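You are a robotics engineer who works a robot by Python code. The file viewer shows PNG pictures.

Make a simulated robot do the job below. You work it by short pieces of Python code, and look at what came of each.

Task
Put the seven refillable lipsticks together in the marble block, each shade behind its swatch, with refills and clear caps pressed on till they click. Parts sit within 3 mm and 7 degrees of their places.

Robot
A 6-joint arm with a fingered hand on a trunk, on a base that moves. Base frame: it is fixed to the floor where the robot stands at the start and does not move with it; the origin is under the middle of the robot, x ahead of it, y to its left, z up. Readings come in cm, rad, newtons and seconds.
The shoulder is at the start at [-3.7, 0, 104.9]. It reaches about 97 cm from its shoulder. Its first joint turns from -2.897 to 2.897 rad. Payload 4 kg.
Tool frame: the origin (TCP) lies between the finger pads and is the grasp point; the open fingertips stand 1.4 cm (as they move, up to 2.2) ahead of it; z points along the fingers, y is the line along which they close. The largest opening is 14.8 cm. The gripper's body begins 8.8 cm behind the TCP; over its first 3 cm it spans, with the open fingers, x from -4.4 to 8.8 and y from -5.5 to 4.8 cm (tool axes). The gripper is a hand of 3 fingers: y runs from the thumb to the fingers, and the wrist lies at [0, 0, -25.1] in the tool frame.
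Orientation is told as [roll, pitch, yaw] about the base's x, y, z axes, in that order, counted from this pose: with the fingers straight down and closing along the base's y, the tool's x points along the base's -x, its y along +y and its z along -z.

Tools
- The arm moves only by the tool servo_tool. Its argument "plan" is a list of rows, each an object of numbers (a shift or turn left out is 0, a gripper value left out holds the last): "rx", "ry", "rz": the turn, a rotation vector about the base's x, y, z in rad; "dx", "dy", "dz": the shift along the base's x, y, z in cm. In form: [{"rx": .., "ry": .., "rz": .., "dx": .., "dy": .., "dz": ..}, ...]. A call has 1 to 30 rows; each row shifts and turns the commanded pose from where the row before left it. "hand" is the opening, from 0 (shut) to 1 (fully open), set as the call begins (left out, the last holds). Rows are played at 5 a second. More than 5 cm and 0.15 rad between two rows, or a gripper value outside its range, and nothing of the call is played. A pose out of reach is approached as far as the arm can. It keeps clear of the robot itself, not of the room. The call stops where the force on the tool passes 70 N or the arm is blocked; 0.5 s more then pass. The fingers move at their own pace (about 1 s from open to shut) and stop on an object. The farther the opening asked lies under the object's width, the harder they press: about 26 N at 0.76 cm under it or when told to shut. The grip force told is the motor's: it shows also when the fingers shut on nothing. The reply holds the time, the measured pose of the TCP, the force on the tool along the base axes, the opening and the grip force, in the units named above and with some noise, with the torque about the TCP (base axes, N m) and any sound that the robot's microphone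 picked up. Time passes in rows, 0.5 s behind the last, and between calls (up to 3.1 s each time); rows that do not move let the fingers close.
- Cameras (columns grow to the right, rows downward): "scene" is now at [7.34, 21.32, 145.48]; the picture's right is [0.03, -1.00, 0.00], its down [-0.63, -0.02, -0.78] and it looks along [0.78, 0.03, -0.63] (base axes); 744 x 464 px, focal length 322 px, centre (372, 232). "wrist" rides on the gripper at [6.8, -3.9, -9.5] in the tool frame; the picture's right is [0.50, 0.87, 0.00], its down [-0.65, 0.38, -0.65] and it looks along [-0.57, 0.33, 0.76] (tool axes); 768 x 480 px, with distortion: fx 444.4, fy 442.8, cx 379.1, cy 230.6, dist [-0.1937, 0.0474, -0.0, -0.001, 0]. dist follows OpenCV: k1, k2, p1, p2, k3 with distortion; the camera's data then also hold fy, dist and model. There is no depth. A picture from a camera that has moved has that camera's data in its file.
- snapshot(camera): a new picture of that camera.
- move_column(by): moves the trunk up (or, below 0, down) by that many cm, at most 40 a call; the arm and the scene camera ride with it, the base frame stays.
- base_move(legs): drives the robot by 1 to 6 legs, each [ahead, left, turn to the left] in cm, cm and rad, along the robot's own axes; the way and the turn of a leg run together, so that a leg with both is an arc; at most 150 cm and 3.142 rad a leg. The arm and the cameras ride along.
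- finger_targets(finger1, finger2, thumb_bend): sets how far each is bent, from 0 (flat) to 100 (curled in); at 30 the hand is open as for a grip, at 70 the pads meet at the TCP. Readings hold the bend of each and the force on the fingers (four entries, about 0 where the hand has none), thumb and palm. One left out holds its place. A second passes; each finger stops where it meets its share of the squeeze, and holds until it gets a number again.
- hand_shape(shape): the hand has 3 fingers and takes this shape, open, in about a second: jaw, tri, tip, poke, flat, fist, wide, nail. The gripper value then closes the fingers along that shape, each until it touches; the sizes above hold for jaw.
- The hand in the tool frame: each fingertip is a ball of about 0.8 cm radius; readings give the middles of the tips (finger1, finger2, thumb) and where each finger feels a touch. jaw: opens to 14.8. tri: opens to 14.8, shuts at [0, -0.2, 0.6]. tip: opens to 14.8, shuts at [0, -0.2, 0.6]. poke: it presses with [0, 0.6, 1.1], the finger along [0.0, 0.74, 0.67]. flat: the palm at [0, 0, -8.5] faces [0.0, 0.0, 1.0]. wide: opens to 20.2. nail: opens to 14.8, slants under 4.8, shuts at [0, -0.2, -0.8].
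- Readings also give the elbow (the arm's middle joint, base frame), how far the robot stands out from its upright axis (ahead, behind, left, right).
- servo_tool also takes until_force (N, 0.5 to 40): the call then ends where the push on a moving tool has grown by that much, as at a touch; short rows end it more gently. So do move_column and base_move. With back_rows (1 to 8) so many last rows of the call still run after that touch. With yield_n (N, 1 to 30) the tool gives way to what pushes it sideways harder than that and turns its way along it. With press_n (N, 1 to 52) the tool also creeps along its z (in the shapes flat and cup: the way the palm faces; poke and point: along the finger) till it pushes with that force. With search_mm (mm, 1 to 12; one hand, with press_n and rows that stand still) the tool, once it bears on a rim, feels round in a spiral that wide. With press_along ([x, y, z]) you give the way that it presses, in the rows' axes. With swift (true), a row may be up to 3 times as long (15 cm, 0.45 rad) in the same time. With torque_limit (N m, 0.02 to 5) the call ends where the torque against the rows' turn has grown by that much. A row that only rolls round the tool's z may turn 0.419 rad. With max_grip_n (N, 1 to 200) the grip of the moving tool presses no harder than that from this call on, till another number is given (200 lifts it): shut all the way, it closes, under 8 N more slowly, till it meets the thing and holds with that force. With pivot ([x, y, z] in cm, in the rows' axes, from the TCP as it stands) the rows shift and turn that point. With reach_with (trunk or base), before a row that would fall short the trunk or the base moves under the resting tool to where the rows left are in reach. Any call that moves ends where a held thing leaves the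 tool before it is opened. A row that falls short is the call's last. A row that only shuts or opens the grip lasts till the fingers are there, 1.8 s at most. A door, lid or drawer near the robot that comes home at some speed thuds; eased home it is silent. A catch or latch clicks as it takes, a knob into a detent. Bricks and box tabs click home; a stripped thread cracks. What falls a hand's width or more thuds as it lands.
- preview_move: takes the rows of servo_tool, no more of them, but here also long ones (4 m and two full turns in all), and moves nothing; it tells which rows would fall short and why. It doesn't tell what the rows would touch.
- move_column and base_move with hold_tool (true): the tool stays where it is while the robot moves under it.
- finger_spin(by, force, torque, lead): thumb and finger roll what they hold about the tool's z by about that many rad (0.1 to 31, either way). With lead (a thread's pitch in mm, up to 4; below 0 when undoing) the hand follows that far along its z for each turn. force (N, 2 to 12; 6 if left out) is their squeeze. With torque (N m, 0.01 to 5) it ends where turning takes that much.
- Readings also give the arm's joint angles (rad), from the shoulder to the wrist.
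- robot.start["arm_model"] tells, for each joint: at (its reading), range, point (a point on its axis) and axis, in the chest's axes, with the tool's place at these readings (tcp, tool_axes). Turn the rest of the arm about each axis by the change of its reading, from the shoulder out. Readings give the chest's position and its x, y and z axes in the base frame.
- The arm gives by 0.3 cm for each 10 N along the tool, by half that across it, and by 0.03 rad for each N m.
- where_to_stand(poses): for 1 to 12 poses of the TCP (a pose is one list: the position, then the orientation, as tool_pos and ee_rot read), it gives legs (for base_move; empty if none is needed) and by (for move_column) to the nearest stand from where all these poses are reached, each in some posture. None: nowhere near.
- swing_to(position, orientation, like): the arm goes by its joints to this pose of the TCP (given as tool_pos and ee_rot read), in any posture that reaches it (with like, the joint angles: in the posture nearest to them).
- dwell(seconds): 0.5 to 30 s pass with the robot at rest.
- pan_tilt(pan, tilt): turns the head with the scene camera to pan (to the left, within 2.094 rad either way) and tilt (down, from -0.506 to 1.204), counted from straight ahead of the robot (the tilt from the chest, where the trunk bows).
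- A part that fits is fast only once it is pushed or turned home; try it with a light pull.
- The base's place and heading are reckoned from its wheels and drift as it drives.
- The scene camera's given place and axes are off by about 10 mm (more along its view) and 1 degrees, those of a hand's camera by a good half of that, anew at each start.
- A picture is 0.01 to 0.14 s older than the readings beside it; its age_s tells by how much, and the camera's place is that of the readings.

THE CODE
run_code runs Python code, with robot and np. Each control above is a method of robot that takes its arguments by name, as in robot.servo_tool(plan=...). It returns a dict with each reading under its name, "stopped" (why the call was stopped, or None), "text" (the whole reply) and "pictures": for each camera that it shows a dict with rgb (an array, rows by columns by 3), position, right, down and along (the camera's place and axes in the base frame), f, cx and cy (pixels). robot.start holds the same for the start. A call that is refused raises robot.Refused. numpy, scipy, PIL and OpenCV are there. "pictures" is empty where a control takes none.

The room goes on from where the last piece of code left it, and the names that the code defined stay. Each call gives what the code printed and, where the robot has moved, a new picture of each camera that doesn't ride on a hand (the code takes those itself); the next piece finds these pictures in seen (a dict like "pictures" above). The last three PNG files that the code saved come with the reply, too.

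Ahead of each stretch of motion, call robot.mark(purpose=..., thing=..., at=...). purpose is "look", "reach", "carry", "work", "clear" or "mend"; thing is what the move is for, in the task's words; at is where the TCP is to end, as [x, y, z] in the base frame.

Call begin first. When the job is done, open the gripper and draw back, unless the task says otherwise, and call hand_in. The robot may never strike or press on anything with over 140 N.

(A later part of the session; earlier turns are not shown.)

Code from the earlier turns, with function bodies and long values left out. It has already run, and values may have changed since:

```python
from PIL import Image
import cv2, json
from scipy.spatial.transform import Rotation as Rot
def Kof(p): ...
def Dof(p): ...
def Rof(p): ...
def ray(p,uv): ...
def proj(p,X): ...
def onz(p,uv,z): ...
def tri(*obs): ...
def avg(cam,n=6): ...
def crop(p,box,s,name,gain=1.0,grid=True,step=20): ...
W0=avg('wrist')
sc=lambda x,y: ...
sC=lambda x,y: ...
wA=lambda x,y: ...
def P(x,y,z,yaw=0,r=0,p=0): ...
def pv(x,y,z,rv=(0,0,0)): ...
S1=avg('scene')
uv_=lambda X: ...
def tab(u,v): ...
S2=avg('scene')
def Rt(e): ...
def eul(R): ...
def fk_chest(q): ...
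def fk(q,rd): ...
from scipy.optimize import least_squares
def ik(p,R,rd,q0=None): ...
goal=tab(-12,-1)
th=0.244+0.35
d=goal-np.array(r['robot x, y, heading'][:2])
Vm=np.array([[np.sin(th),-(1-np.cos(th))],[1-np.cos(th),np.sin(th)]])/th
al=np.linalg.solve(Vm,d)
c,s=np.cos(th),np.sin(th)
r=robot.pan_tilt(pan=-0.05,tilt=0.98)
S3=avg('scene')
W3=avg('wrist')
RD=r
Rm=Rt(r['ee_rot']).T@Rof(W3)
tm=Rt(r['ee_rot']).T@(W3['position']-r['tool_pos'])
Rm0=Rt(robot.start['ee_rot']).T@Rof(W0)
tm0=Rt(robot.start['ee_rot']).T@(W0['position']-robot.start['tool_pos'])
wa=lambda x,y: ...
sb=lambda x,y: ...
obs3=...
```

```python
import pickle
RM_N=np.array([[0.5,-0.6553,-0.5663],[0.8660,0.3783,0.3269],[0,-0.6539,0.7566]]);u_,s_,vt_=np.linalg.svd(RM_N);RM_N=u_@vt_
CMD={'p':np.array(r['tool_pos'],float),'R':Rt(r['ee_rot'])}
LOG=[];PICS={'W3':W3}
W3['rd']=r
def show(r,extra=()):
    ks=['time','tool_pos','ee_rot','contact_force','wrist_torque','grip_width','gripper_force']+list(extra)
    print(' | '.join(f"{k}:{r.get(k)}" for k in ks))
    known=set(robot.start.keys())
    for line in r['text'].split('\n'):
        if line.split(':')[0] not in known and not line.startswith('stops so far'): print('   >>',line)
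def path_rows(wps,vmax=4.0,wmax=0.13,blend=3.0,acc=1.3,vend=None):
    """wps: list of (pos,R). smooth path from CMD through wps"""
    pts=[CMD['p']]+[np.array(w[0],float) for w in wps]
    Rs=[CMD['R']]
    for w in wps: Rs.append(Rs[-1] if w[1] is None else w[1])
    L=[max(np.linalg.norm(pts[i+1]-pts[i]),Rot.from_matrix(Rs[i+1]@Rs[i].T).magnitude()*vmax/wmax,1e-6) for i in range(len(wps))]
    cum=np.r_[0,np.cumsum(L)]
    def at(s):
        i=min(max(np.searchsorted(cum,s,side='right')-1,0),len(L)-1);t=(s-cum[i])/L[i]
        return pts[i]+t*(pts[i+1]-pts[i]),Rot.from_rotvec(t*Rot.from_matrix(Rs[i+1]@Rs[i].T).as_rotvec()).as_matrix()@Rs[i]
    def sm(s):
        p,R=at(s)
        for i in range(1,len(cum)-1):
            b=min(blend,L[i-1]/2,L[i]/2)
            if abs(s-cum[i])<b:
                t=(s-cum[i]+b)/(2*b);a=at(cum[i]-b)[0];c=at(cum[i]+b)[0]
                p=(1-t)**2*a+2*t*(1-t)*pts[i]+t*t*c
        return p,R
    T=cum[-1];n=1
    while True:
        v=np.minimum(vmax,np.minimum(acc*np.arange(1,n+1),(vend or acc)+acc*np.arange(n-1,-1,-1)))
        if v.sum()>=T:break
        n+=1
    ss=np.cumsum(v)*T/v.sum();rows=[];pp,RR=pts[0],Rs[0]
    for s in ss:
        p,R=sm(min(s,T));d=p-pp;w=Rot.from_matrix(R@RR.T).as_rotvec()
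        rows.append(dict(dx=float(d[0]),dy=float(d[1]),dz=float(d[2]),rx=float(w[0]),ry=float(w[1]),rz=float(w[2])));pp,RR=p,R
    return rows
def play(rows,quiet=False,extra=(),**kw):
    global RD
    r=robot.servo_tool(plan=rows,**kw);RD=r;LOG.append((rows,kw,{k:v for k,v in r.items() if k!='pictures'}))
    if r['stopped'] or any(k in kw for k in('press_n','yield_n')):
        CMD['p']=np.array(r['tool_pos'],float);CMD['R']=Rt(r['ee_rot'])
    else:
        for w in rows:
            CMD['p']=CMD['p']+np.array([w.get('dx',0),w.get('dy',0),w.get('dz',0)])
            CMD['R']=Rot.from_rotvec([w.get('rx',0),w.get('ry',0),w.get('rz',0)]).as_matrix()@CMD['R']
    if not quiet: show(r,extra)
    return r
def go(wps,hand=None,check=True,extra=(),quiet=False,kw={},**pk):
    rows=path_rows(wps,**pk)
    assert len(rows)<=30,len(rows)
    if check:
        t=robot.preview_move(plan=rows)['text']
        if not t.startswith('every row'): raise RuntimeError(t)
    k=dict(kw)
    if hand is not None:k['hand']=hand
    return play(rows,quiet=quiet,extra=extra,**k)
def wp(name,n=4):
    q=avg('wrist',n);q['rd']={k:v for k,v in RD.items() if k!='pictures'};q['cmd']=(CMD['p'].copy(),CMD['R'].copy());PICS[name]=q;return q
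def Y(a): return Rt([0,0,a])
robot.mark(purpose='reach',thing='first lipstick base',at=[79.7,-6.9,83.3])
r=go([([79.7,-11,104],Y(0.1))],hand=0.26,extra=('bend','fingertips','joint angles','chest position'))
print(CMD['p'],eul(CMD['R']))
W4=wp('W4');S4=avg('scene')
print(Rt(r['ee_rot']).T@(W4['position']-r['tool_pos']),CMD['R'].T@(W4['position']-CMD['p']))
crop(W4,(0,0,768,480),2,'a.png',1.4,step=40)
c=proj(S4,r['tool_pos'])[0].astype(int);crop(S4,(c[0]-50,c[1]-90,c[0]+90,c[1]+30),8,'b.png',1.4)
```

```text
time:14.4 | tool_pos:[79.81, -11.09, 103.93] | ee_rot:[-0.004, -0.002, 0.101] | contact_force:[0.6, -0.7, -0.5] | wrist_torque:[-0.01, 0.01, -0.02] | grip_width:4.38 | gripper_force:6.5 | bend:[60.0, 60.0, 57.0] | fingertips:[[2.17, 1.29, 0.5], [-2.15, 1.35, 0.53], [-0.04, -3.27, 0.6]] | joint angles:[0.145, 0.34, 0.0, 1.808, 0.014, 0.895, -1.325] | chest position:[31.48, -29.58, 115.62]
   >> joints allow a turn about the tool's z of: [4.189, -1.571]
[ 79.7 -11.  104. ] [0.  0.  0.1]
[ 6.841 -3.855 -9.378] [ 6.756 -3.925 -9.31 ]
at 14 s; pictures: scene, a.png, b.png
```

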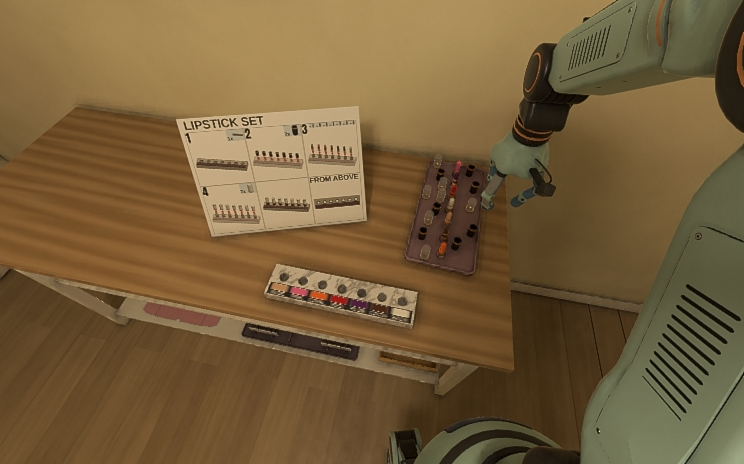

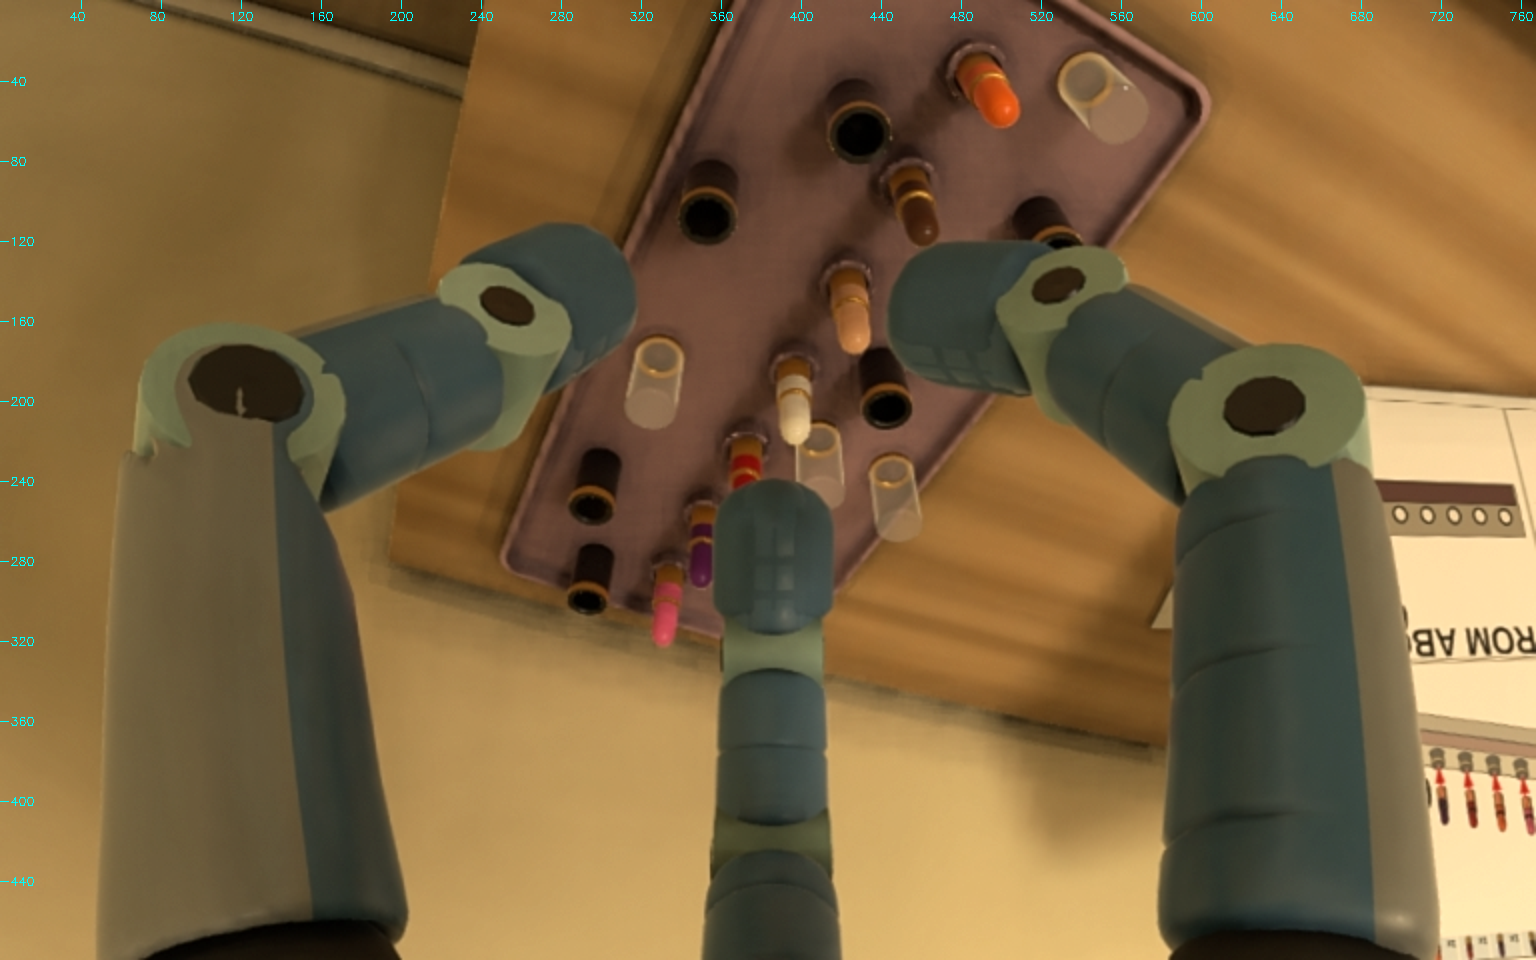

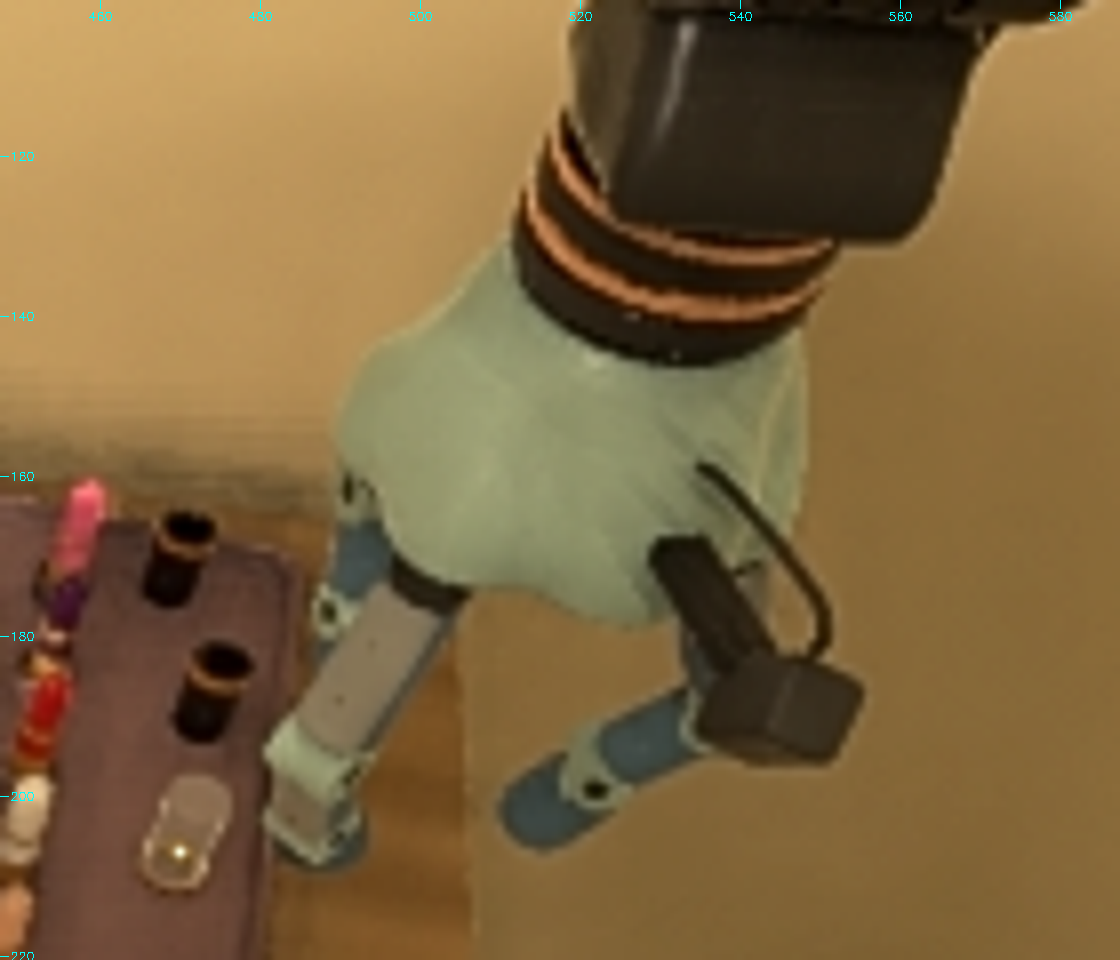

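```python
Wt=dict(W4);Wt['position']=np.array([6.8,-3.9,-9.5]);Wt['right'],Wt['down'],Wt['along']=RM_N.T
def onplane(p,uv,n,d):
    o,dr=ray(p,uv);return o+dr*(d-o@n)/(dr@n)
for uv in [(122.5,191),(253,152)]: print('thumb',onplane(Wt,uv,np.array([1,0,0]),1.0))
n1=np.array([.5,-.866,0]);e1=np.array([.866,.5,0])
for uv in [(632,202),(529,142)]: X=onplane(Wt,uv,n1,1.0);print('f1',X@e1,X[2])
for uv in [(714,197.5),(682,92.5)]: X=onplane(Wt,uv,n1,1.0);print('f1 open',X@e1,X[2])
print(proj(Wt,r['fingertips']))
wa4=lambda x,y:(x/2-.5,y/2-.5)
obs4={'b2':(861,136),'b3':(708,221),'b4':(887,409),'b5':(593,507),'b6':(588,600),'c1b':(1085,79),'c3b':(659,356),'c5b':(892,471),'c4b':(820,440),'coral':(1002,110),'cocoa':(923,231),'nude':(856,341),'balm':(796,433),'pink':(664,636),'plum':(702,577)}
for k,b in obs4.items(): print(k,*tri((W3,wa(*obs3[k][1])),(W4,wa4(*b))),*tri((S3,sb(*obs3[k][0])),(W4,wa4(*b))))
crop(W4,(330,10,600,230),5,'a.png',1.6)
```

```text
thumb [ 1.    -5.65  -3.654]
thumb [ 1.    -3.829 -0.93 ]
f1 5.534460475528168 -3.8927808522674194
f1 4.443434703085056 -0.9865401406097796
f1 open 6.688359194954936 -4.502520703820601
f1 open 7.748260724897512 -1.5887016176509787
[[459.773 173.739]
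 [381.317 270.345]
 [271.81  160.555]]
b2 [79.873 -6.825 84.59 ] [0.0, 0.0] [79.846 -6.906 83.72 ] [0.38, 0.38]
b3 [85.615 -9.077 84.175] [0.0, 0.0] [85.486 -9.33  83.85 ] [0.39, 0.39]
b4 [88.385  1.823 84.043] [0.13, 0.13] [88.135  1.499 84.07 ] [0.19, 0.19]
b5 [101.234  -5.098  83.338] [0.12, 0.12] [99.093 -5.977 85.377] [0.12, 0.12]
b6 [107.499  -1.989  83.214] [0.14, 0.14] [104.966  -3.083  85.315] [0.03, 0.03]
c1b [73.825 -1.762 83.53 ] [0.03, 0.03] [73.686 -0.552 80.197] [0.33, 0.33]
c3b [93.852 -6.338 80.575] [0.06, 0.06] [92.772 -6.948 81.749] [0.31, 0.31]
c5b [92.897  6.608 80.594] [0.14, 0.14] [92.305  5.917 81.107] [0.22, 0.22]
c4b [93.555  2.543 80.384] [0.08, 0.08] [92.564  1.653 81.511] [0.25, 0.25]
coral [76.054 -4.921 87.718] [0.09, 0.09] [76.094 -4.285 85.47 ] [0.23, 0.23]
cocoa [80.836 -3.498 86.348] [0.12, 0.12] [80.879 -3.385 85.346] [0.24, 0.24]
nude [85.879 -2.12  85.631] [0.15, 0.15] [85.518 -2.565 85.887] [0.19, 0.19]
balm [90.704 -1.228 85.568] [0.14, 0.14] [90.049 -1.844 86.256] [0.14, 0.14]
pink [105.719   1.826  84.97 ] [0.2, 0.2] [103.917   0.676  86.543] [0.08, 0.08]
plum [100.729   0.857  84.968] [0.16, 0.16] [99.148 -0.204 86.464] [0.03, 0.03]
at 14 s; pictures: a.png
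```

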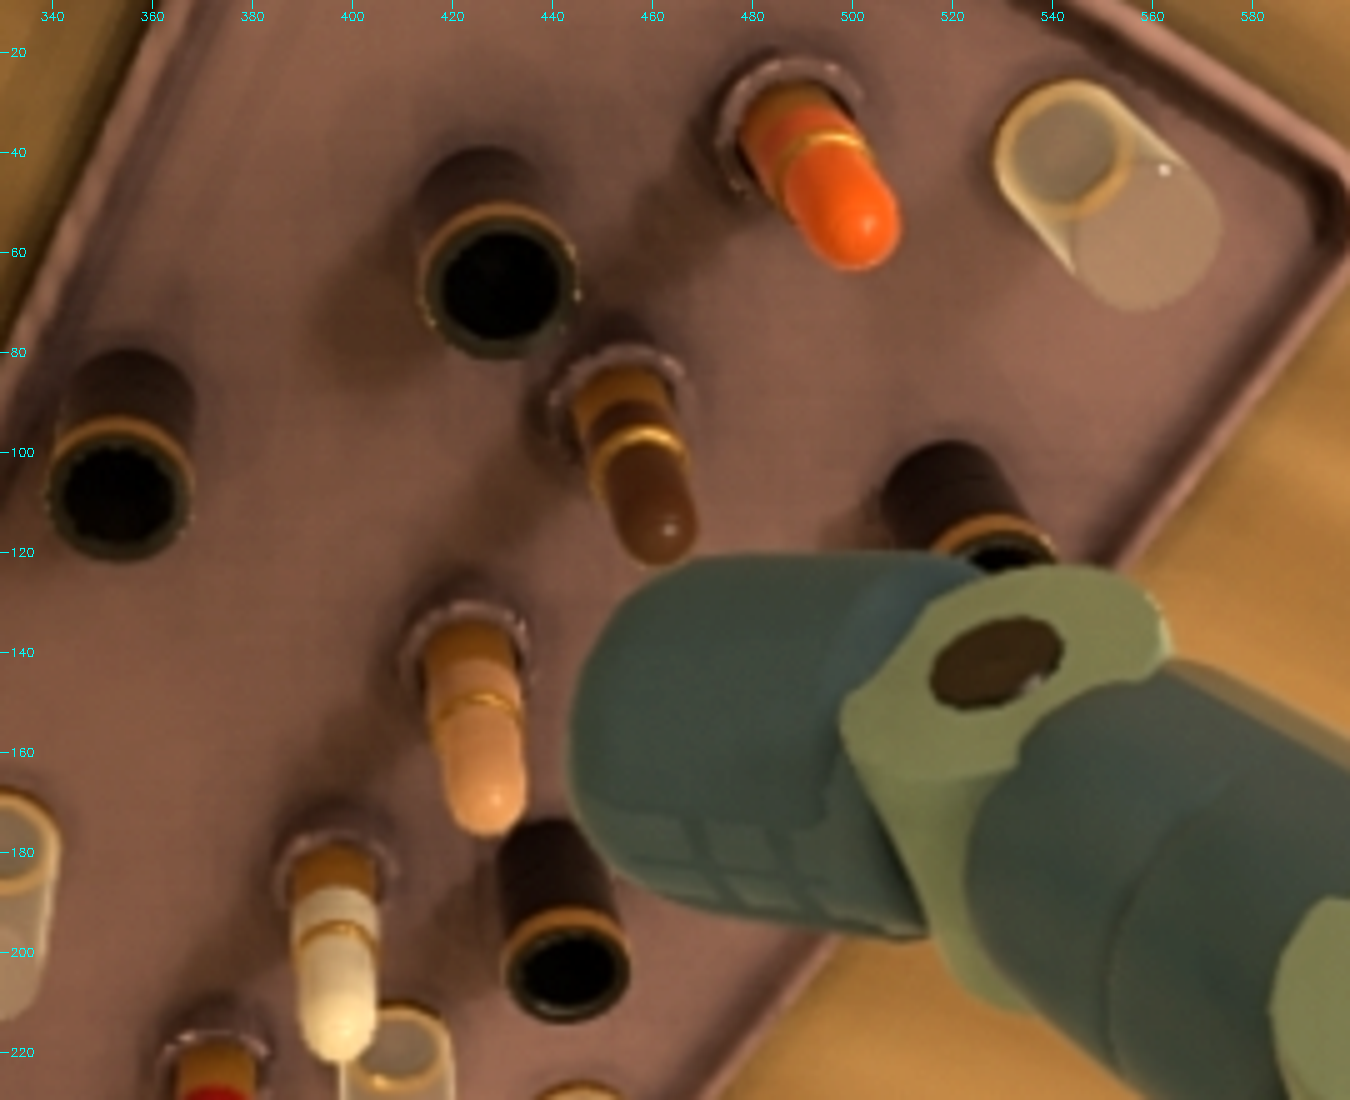

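```python
PT={'b1':[78.9,2.06],'b2':[79.8,-6.9],'b3':[85.45,-9.3],'b4':[88.3,1.6],'b5':[100.7,-5.7],'b6':[106.8,-2.7],'b7':[101.3,4.8],
'coral':[75.95,-4.25],'cocoa':[80.85,-3.35],'nude':[85.7,-2.45],'balm':[90.5,-1.65],'red':[95.35,-.8],'plum':[100.2,.05],'pink':[105.05,.9],
'c1':[73.6,-.6],'c2':[84.1,2.3],'c3':[93.5,-6.8],'c4':[93.3,1.85],'c5':[92.7,6.1],'c6':[97.7,3.0],'c7':[106.2,7.4]}
PT={k:np.array(v) for k,v in PT.items()}
REF=['nude','pink','coral','red','plum','cocoa','balm']
def dims(k): return (0.8,86.0) if k in REF else ((1.05,83.9) if k[0]=='b' else (1.15,84.7))
ON=set(PT)
FD=[np.array([.866,.5,0]),np.array([-.866,.5,0]),np.array([0,-1.,0])]
def fing(rt):
    ch=np.array([[rt,.55,1.0],[rt+1.4,-.9,1.2],[4.9+.28*rt,-3.7,1.3],[4.0,-9.5,1.3]]);out=[]
    for i in range(3):
        for t in np.linspace(0,1,7): out.append(ch[i]*(1-t)+ch[i+1]*t)
    out=np.array(out)
    return np.vstack([np.c_[np.outer(out[:,0],d)[:,:2],out[:,1],out[:,2]] for d in FD])
def clear(p,R,rt,obst):
    F=fing(rt);X=p+F[:,:3]@R.T;best=(99,None)
    for k,(xy,rad,top) in obst.items():
        dh=np.maximum(np.linalg.norm(X[:,:2]-xy,axis=1)-rad,0);dv=np.maximum(X[:,2]-top,0)
        c=(np.hypot(dh,dv)-F[:,3]).min()
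        if c<best[0]:best=(round(float(c),2),k)
    return best
def obst(ex): return {k:(PT[k],*dims(k)) for k in ON if k!=ex}
for k in ['b1','b2','b3','b4','b5','b6','b7']:
    print(k,[(round(a,1),*clear(np.r_[PT[k],83.4],Y(a),2.5,obst(k))) for a in np.arange(-1.1,1.05,.2)])
```

```text
b1 [(np.float64(-1.1), -0.62, 'c1'), (np.float64(-0.9), -0.39, 'c1'), (np.float64(-0.7), -0.9, 'c2'), (np.float64(-0.5), -1.15, 'c2'), (np.float64(-0.3), -1.04, 'c2'), (np.float64(-0.1), -0.34, 'c2'), (np.float64(0.1), -0.54, 'cocoa'), (np.float64(0.3), -1.1, 'cocoa'), (np.float64(0.5), -0.93, 'cocoa'), (np.float64(0.7), -0.16, 'c1'), (np.float64(0.9), -0.58, 'c1')]
b2 [(np.float64(-1.1), -1.1, 'cocoa'), (np.float64(-0.9), -0.38, 'cocoa'), (np.float64(-0.7), 0.27, 'b3'), (np.float64(-0.5), -0.11, 'coral'), (np.float64(-0.3), -1.01, 'coral'), (np.float64(-0.1), -1.25, 'coral'), (np.float64(0.1), -1.2, 'coral'), (np.float64(0.3), -0.3, 'coral'), (np.float64(0.5), -1.01, 'cocoa'), (np.float64(0.7), -1.23, 'cocoa'), (np.float64(0.9), -1.22, 'cocoa')]
b3 [(np.float64(-1.1), -0.31, 'nude'), (np.float64(-0.9), -0.02, 'nude'), (np.float64(-0.7), 0.78, 'nude'), (np.float64(-0.5), 0.36, 'cocoa'), (np.float64(-0.3), 0.32, 'cocoa'), (np.float64(-0.1), 0.27, 'b2'), (np.float64(0.1), 0.04, 'b2'), (np.float64(0.3), 0.19, 'b2'), (np.float64(0.5), 0.67, 'b2'), (np.float64(0.7), 0.46, 'nude'), (np.float64(0.9), -0.2, 'nude')]
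b4 [(np.float64(-1.1), -0.45, 'balm'), (np.float64(-0.9), -0.48, 'nude'), (np.float64(-0.7), -1.25, 'nude'), (np.float64(-0.5), -1.25, 'nude'), (np.float64(-0.3), -1.15, 'c4'), (np.float64(-0.1), -0.47, 'c4'), (np.float64(0.1), -1.2, 'c2'), (np.float64(0.3), -1.2, 'c2'), (np.float64(0.5), -1.23, 'balm'), (np.float64(0.7), -1.23, 'balm'), (np.float64(0.9), -0.81, 'balm')]
b5 [(np.float64(-1.1), -0.96, 'plum'), (np.float64(-0.9), -1.1, 'plum'), (np.float64(-0.7), -0.47, 'plum'), (np.float64(-0.5), 0.51, 'plum'), (np.float64(-0.3), 0.08, 'red'), (np.float64(-0.1), 0.14, 'red'), (np.float64(0.1), 0.7, 'b6'), (np.float64(0.3), 0.77, 'pink'), (np.float64(0.5), 0.57, 'pink'), (np.float64(0.7), 0.38, 'plum'), (np.float64(0.9), -0.59, 'plum')]
b6 [(np.float64(-1.1), -0.02, 'pink'), (np.float64(-0.9), -0.79, 'pink'), (np.float64(-0.7), -1.23, 'pink'), (np.float64(-0.5), -1.23, 'pink'), (np.float64(-0.3), -0.84, 'pink'), (np.float64(-0.1), -0.06, 'pink'), (np.float64(0.1), -0.06, 'plum'), (np.float64(0.3), 0.18, 'plum'), (np.float64(0.5), 0.93, 'plum'), (np.float64(0.7), 0.93, 'b5'), (np.float64(0.9), 0.32, 'pink')]
b7 [(np.float64(-1.1), -1.2, 'c6'), (np.float64(-0.9), -1.2, 'c6'), (np.float64(-0.7), -0.74, 'c6'), (np.float64(-0.5), -0.74, 'plum'), (np.float64(-0.3), -1.25, 'plum'), (np.float64(-0.1), -1.25, 'plum'), (np.float64(0.1), -0.85, 'c7'), (np.float64(0.3), -0.25, 'c7'), (np.float64(0.5), -0.61, 'pink'), (np.float64(0.7), -1.25, 'pink'), (np.float64(0.9), -1.2, 'c6')]
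at 14 s; pictures: none, as the robot has not moved
```

```python
r=go([([79.8,-6.9,91],Y(-0.7))],hand=0.2,extra=('bend','fingertips','joint angles','chest position'))
W5=wp('W5')
print(Rt(r['ee_rot']).T@(W5['position']-r['tool_pos']),CMD['R'].T@(W5['position']-CMD['p']))
crop(W5,(0,0,768,480),2,'a.png',1.5,step=40)
crop(W5,(260,30,560,280),4.5,'b.png',1.8)
```

```text
time:16.6 | tool_pos:[79.86, -6.93, 90.97] | ee_rot:[0.001, -0.002, -0.703] | contact_force:[0.5, -0.4, 0.2] | wrist_torque:[-0.01, 0.02, -0.04] | grip_width:3.0 | gripper_force:0.1 | bend:[62.0, 62.0, 62.0] | fingertips:[[1.94, 1.02, 0.61], [-1.85, 1.07, 0.62], [0.05, -2.32, 0.56]] | joint angles:[0.068, 0.595, 0.0, 1.817, 0.01, 0.628, -0.445] | chest position:[31.48, -29.58, 115.62]
   >> joints allow a turn about the tool's z of: [3.316, -2.443]
[ 6.846 -3.816 -9.438] [ 6.811 -3.789 -9.39 ]
at 17 s; pictures: scene, a.png, b.png
```

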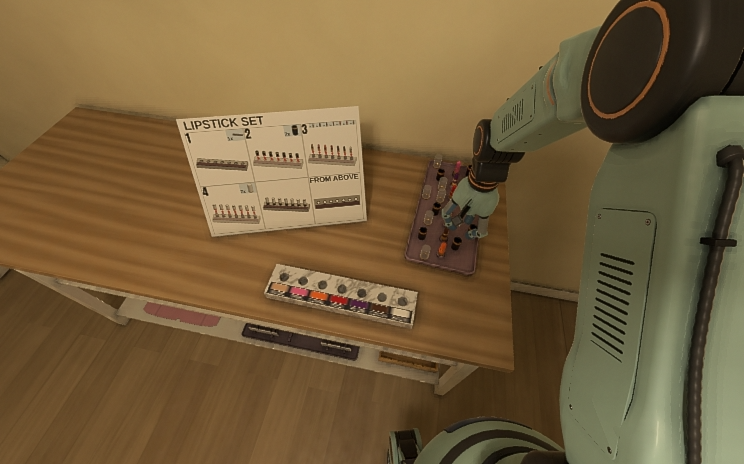

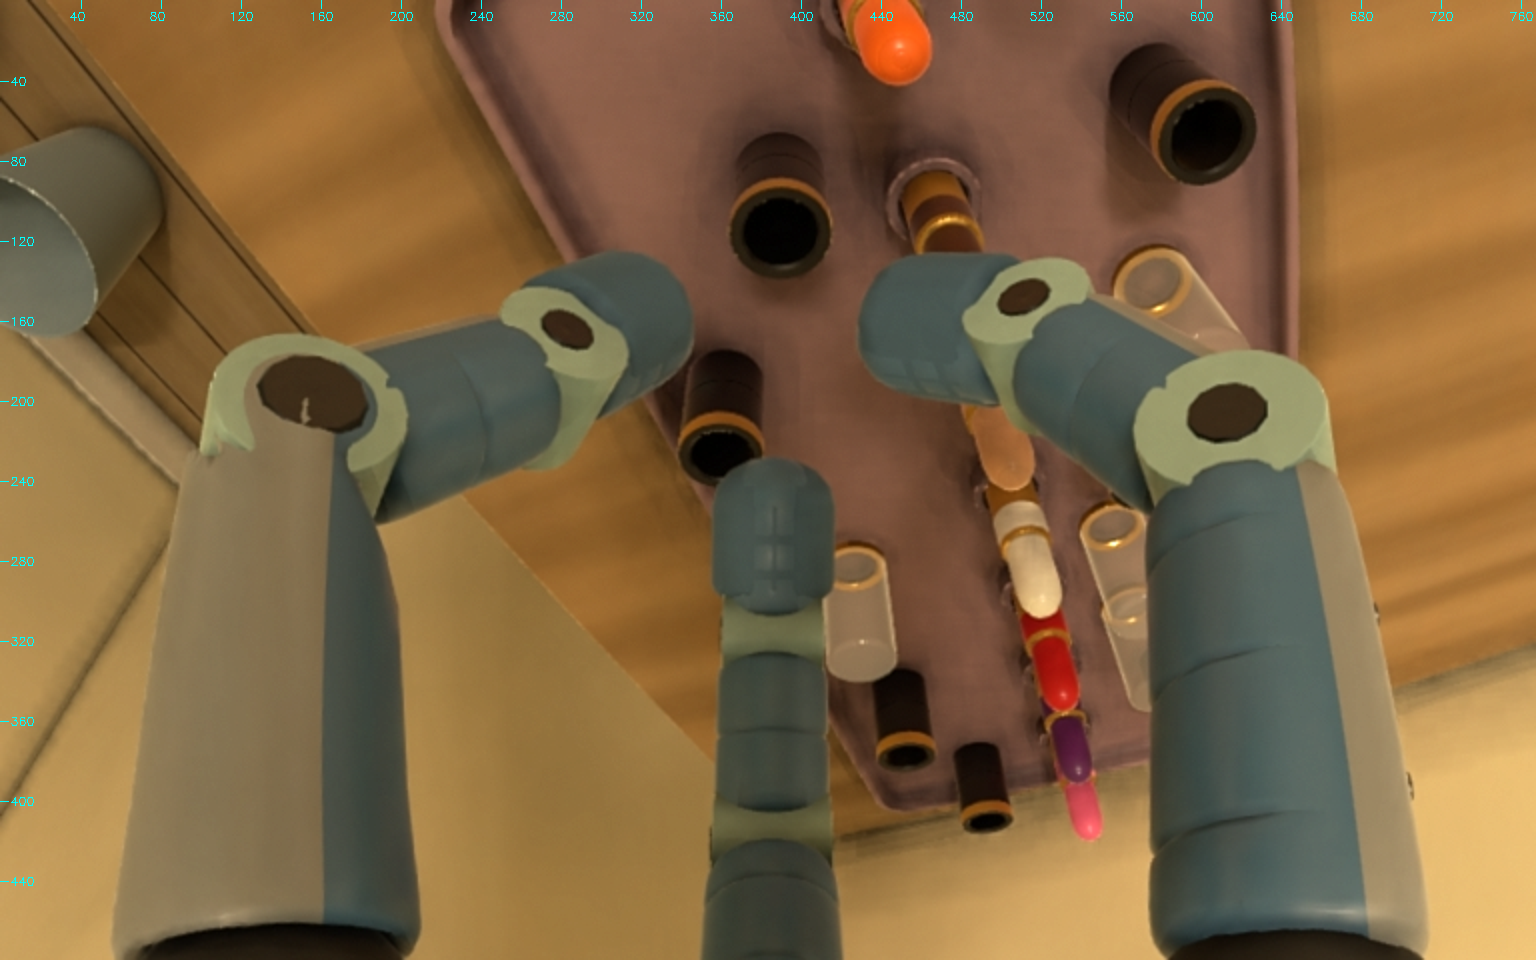

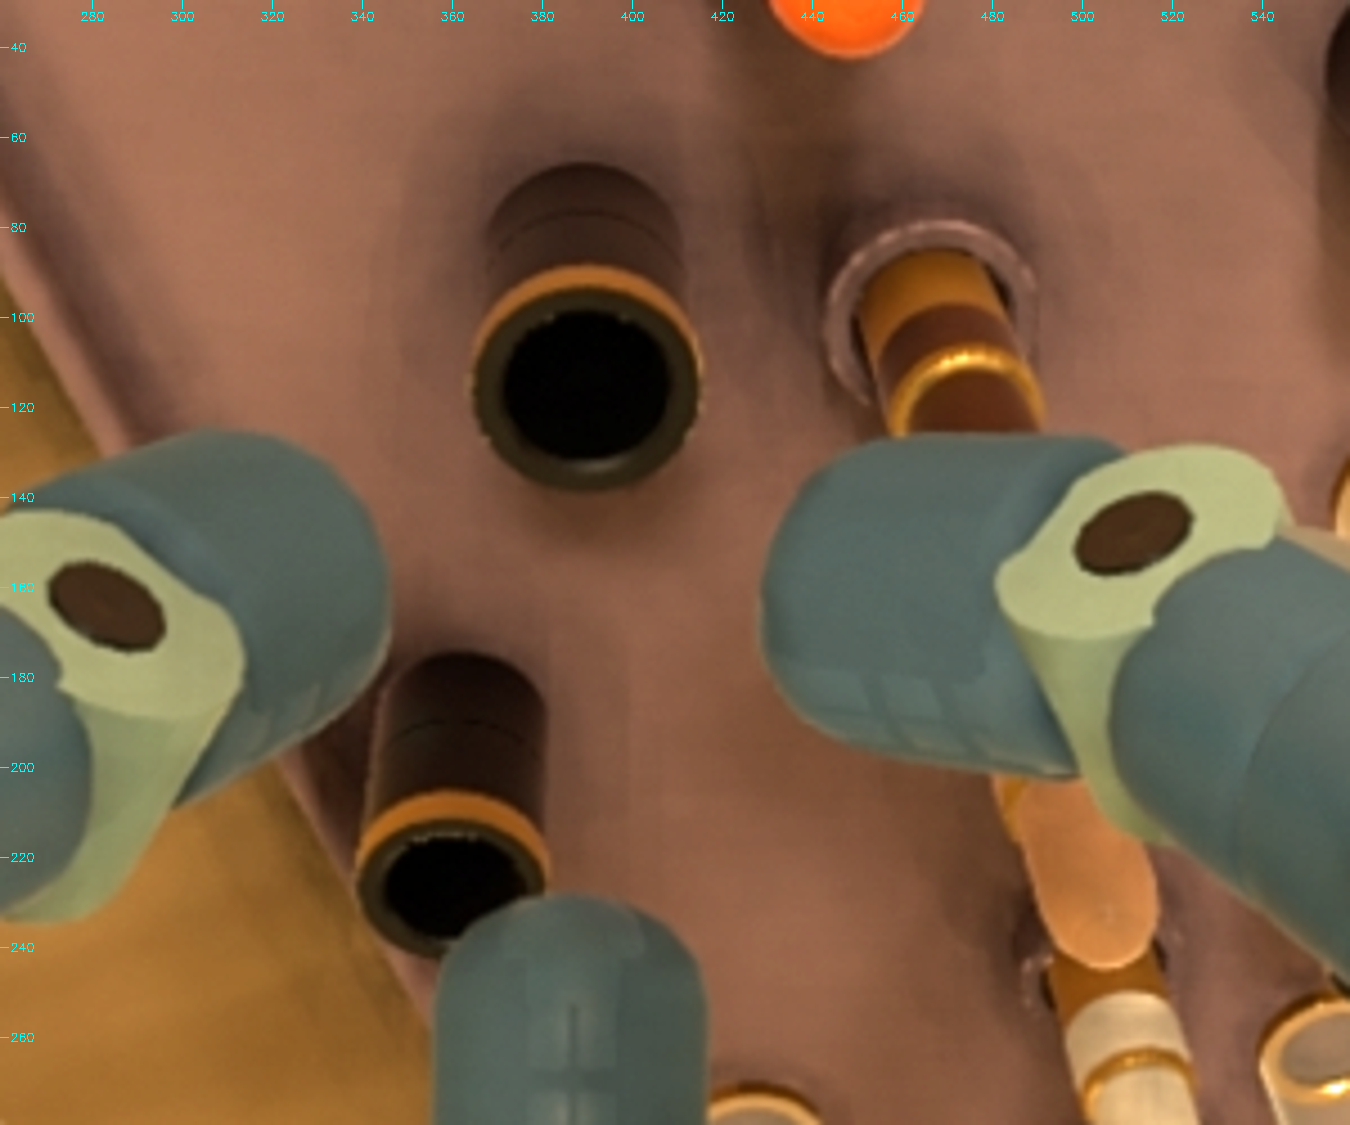

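```python
from scipy.ndimage import map_coordinates, gaussian_filter, binary_dilation
TM_N=np.array([6.755,-3.9,-9.5])
CAL={'dr':np.zeros(3),'dt':np.zeros(3)}
def toolpose(p):
    R=Rof(p)@RM_N.T; return np.array(p['position'])-R@TM_N,R
def cal(p,dr=None,dt=None,e=None):
    dr=CAL['dr'] if dr is None else dr; dt=CAL['dt'] if dt is None else dt
    t,R=toolpose(p)
    if e is not None: t=t+e[:3];R=Rot.from_rotvec(e[3:]).as_matrix()@R
    q=dict(p);q['position']=t+R@(TM_N+dt);Rc=R@Rot.from_rotvec(dr).as_matrix()@RM_N
    q['right'],q['down'],q['along']=Rc.T;return q
def fproj(q,X):
    c=(X-q['position'])@np.array([q['right'],q['down'],q['along']]).T
    x=c[...,0]/c[...,2];y=c[...,1]/c[...,2];r2=x*x+y*y;k=Dof(q);f=1+k[0]*r2+k[1]*r2*r2
    xd=x*f+2*k[2]*x*y+k[3]*(r2+2*x*x);yd=y*f+k[2]*(r2+2*y*y)+2*k[3]*x*y
    return np.stack([q['f']*xd+q['cx'],q.get('fy',q['f'])*yd+q['cy']],-1)
def prep(p):
    if 'fm' not in p:
        a=gaussian_filter(p['rgb'].astype(float),(1,1,0))
        m=((a[...,1]>a[...,0]*0.97)&(a[...,1]>35))
        p['fm']=binary_dilation(cv2.morphologyEx(m.astype(np.uint8),cv2.MORPH_OPEN,np.ones((3,3)))>0,iterations=4)
        p['f32']=gaussian_filter(p['rgb'].astype(float),(.6,.6,0))
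def circ(c,r,ang,ax=None):
    d=np.c_[np.cos(ang),np.sin(ang),0*ang]
    if ax is not None: d=d@ax.T
    return np.array(c)+r*d
def search(p,uv,n,pol,w=(1,0,0),rng=3,thr=3):
    prep(p);ts=np.arange(-rng-1,rng+1.01,.25);pts=uv[:,None]+ts[None,:,None]*n[:,None]
    I=map_coordinates(p['f32']@np.array(w,float),[pts[...,1],pts[...,0]],order=1,mode='nearest')
    g=(I[:,8:]-I[:,:-8])/2;g=np.abs(g) if pol==0 else g*pol;tt=ts[4:-4]
    g=gaussian_filter(g,(0,1));j=g.argmax(1);ok=(j>0)&(j<len(tt)-1)&(g.max(1)>thr);j=np.clip(j,1,len(tt)-2);i=np.arange(len(j))
    den=g[i,j-1]-2*g[i,j]+g[i,j+1];off=tt[j]+.25*.5*(g[i,j-1]-g[i,j+1])/np.where(den<0,den,-1e9)
    e=uv+off[:,None]*n;ui=np.round(e).astype(int);ins=(ui[:,0]>3)&(ui[:,0]<p['rgb'].shape[1]-4)&(ui[:,1]>3)&(ui[:,1]<p['rgb'].shape[0]-4)
    ok&=ins;ok[ins]&=~p['fm'][ui[ins,1],ui[ins,0]]
    return e,ok
def cedges(p,q,c,r,part,pol,w=(1,0,0),rng=3,thr=3,N=36,ax=None):
    v=q['position']-c
    if ax is not None:v=ax.T@v
    a0=np.arctan2(v[1],v[0])
    ang={'all':a0+np.linspace(-np.pi,np.pi,N,endpoint=False),'near':a0+np.linspace(-1.15,1.15,N//2),'far':a0+np.pi+np.linspace(-1.3,1.3,N//2)}[part]
    uv=fproj(q,circ(c,r,ang,ax));t=fproj(q,circ(c,r,ang+.01,ax))-uv;n=np.c_[t[:,1],-t[:,0]];n/=np.linalg.norm(n,axis=1)[:,None]
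    n*=np.sign(((uv-fproj(q,np.array(c)))*n).sum(1))[:,None]
    e,ok=search(p,uv,n,pol,w,rng,thr);return ang[ok],e[ok],n[ok]
# first: point features
pf={'b2':{'W3':wa(915,401),'W4':wa4(861,134),'W5':wa4(781,233)},'b3':{'W3':wa(674,429),'W4':wa4(708,220),'W5':wa4(721,454)},
'b1':{'W3':wa(1080,648),'W5':wa4(1209,136)},'b4':{'W3':wa(777,779),'W4':wa4(887,409)},'b5':{'W3':wa(278,787),'W4':wa4(593,507),'W5':wa4(906,757)},'b6':{'W3':wa(178,942),'W4':wa4(588,600),'W5':wa4(987,821)},
'c3b':{'W3':wa(468,592),'W4':wa4(659,356),'W5':wa4(857,566)},'c2b':{'W3':wa(903,680),'W5':wa4(1152,279)},'c4b':{'W3':wa(631,800),'W4':wa4(820,440),'W5':wa4(1113,526)},'c1b':{'W3':wa(1194,437),'W4':wa4(1085,79)},'c5b':{'W3':wa(713,886),'W4':wa4(892,471)}}
keys=list(pf)
def f(x):
    res=[]
    qs={n:cal(PICS[n],x[:3],x[3:6]) for n in('W3','W4','W5')}
    for i,k in enumerate(keys):
        X=np.r_[x[8+2*i:10+2*i],x[6] if k[0]=='b' else x[7]]
        for n,uv in pf[k].items(): res+=list(fproj(qs[n],X)-uv)
    return np.r_[res,x[:3]/.01*.4,x[3:5]/.5*.4,x[5]/.01]
x0=np.r_[np.zeros(6),84,80.6,np.concatenate([PT[k[:2]] for k in keys])]
s=least_squares(f,x0);print(s.x[:8],np.sqrt(np.mean(s.fun**2)));print(dict(zip(keys,s.x[8:].reshape(-1,2))));print(s.fun.round(1))
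CAL['dr'],CAL['dt']=s.x[:3],s.x[3:6]
for n in('W3','W4','W5'): print(n,toolpose(PICS[n])[0],PICS[n]['rd']['tool_pos'],eul(toolpose(PICS[n])[1]),PICS[n]['rd']['ee_rot'])
```

```text
[ 0.02   0.003 -0.022 -0.619 -0.435 -0.    82.877 79.507] 0.482997594511006
{'b2': array([80.591, -7.219]), 'b3': array([86.488, -9.579]), 'b1': array([79.442,  1.961]), 'b4': array([88.975,  1.536]), 'b5': array([101.828,  -5.495]), 'b6': array([107.846,  -2.301]), 'c3b': array([94.767, -6.641]), 'c2b': array([84.785,  2.381]), 'c4b': array([94.123,  2.16 ]), 'c1b': array([74.129, -1.069]), 'c5b': array([93.365,  6.296])}
[-0.5 -0.1  0.1  0.3 -0.1 -0.2 -0.7 -0.3 -0.1 -0.8  0.6  0.1  0.6  0.8 -0.3  0.  -0.3 -0.5  0.3  0.3  0.2 -1.  -0.4  0.6  0.4 -0.2  0.8 -1.3 -0.1  0.7  0.1
  0.7 -0.1  0.2  0.8  0.7 -0.8 -0.   0.1  0.3 -0.1 -0.   0.   0.1 -0.4  0.7 -0.2 -0.7 -0.4 -0.4  0.3  0.1 -0.1 -0.6  0.2  0.4  0.8  0.1 -0.9 -0.5 -0.3 -0. ]
W3 [ 81.114 -21.917 123.029] [81.16, -21.98, 122.94] [-0.001 -0.003  0.5  ] [0.0, -0.004, 0.502]
W4 [ 79.688 -11.047 103.791] [79.81, -11.09, 103.93] [-0.004  0.001  0.103] [-0.004, -0.002, 0.101]
W5 [79.835 -6.783 90.895] [79.86, -6.93, 90.97] [ 0.001  0.    -0.702] [0.001, -0.002, -0.703]
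at 17 s; pictures: none, as the robot has not moved
```

```python
G={'R':1.05,'rin':.77,'zt':82.9,'hb':.4,'Rb':1.03,'z0':79.4,'Rc':1.05,'zc':83.6,'zc0':79.6}
PT2={k[:2]:v.copy() for k,v in zip(keys,s.x[8:].reshape(-1,2))}
PT2['b7']=np.array([102.2,5.2]);PT2['c6']=np.array([98.55,3.3]);PT2['c7']=np.array([107.1,7.9])
def circles(k,xy,G):
    if k[0]=='b': return [('top',np.r_[xy,G['zt']],G['R'],'all',1,(1,0,0)),('band',np.r_[xy,G['zt']-G['hb']],G['Rb'],'near',-1,(1,0,0)),('bot',np.r_[xy,G['z0']],G['Rb'],'near',1,(1,0,0)),('in',np.r_[xy,G['zt']],G['rin'],'all',1,(1.5,1.5,0))]
    if k[0]=='c': return [('cb',np.r_[xy,G['zc0']],G['Rc'],'near',-1,(.5,.5,0)),('ct',np.r_[xy,G['zc']],G['Rc'],'far',-1,(0,.5,.5))]
def overlay(p,q,items,box,sc,name,gain=1.6,pts=()):
    a=crop(p,box,sc,None,gain)
    T=lambda uv:((np.array(uv)+.5-box[:2])*sc-.5)
    for c,r,*ax in items:
        uv=T(fproj(q,circ(c,r,np.linspace(0,2*np.pi,60),ax[0] if ax else None)));cv2.polylines(a,[np.round(uv*8).astype(np.int32)],True,(0,255,0),1,cv2.LINE_AA,3)
    for e in pts:
        for u in T(e): cv2.circle(a,tuple(np.round(u).astype(int)),1,(255,0,255),-1)
    if name:Image.fromarray(a).save(name)
    return a
for n,box,sc_,nm in [('W5',(330,10,650,300),4,'a.png'),('W4',(270,10,600,320),4,'b.png')]:
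    q=cal(PICS[n]);overlay(PICS[n],q,[(c[1],c[2]) for k in PT2 for c in circles(k,PT2[k],G)],np.array(box),sc_,nm)
```

```text
at 17 s; pictures: a.png, b.png
```

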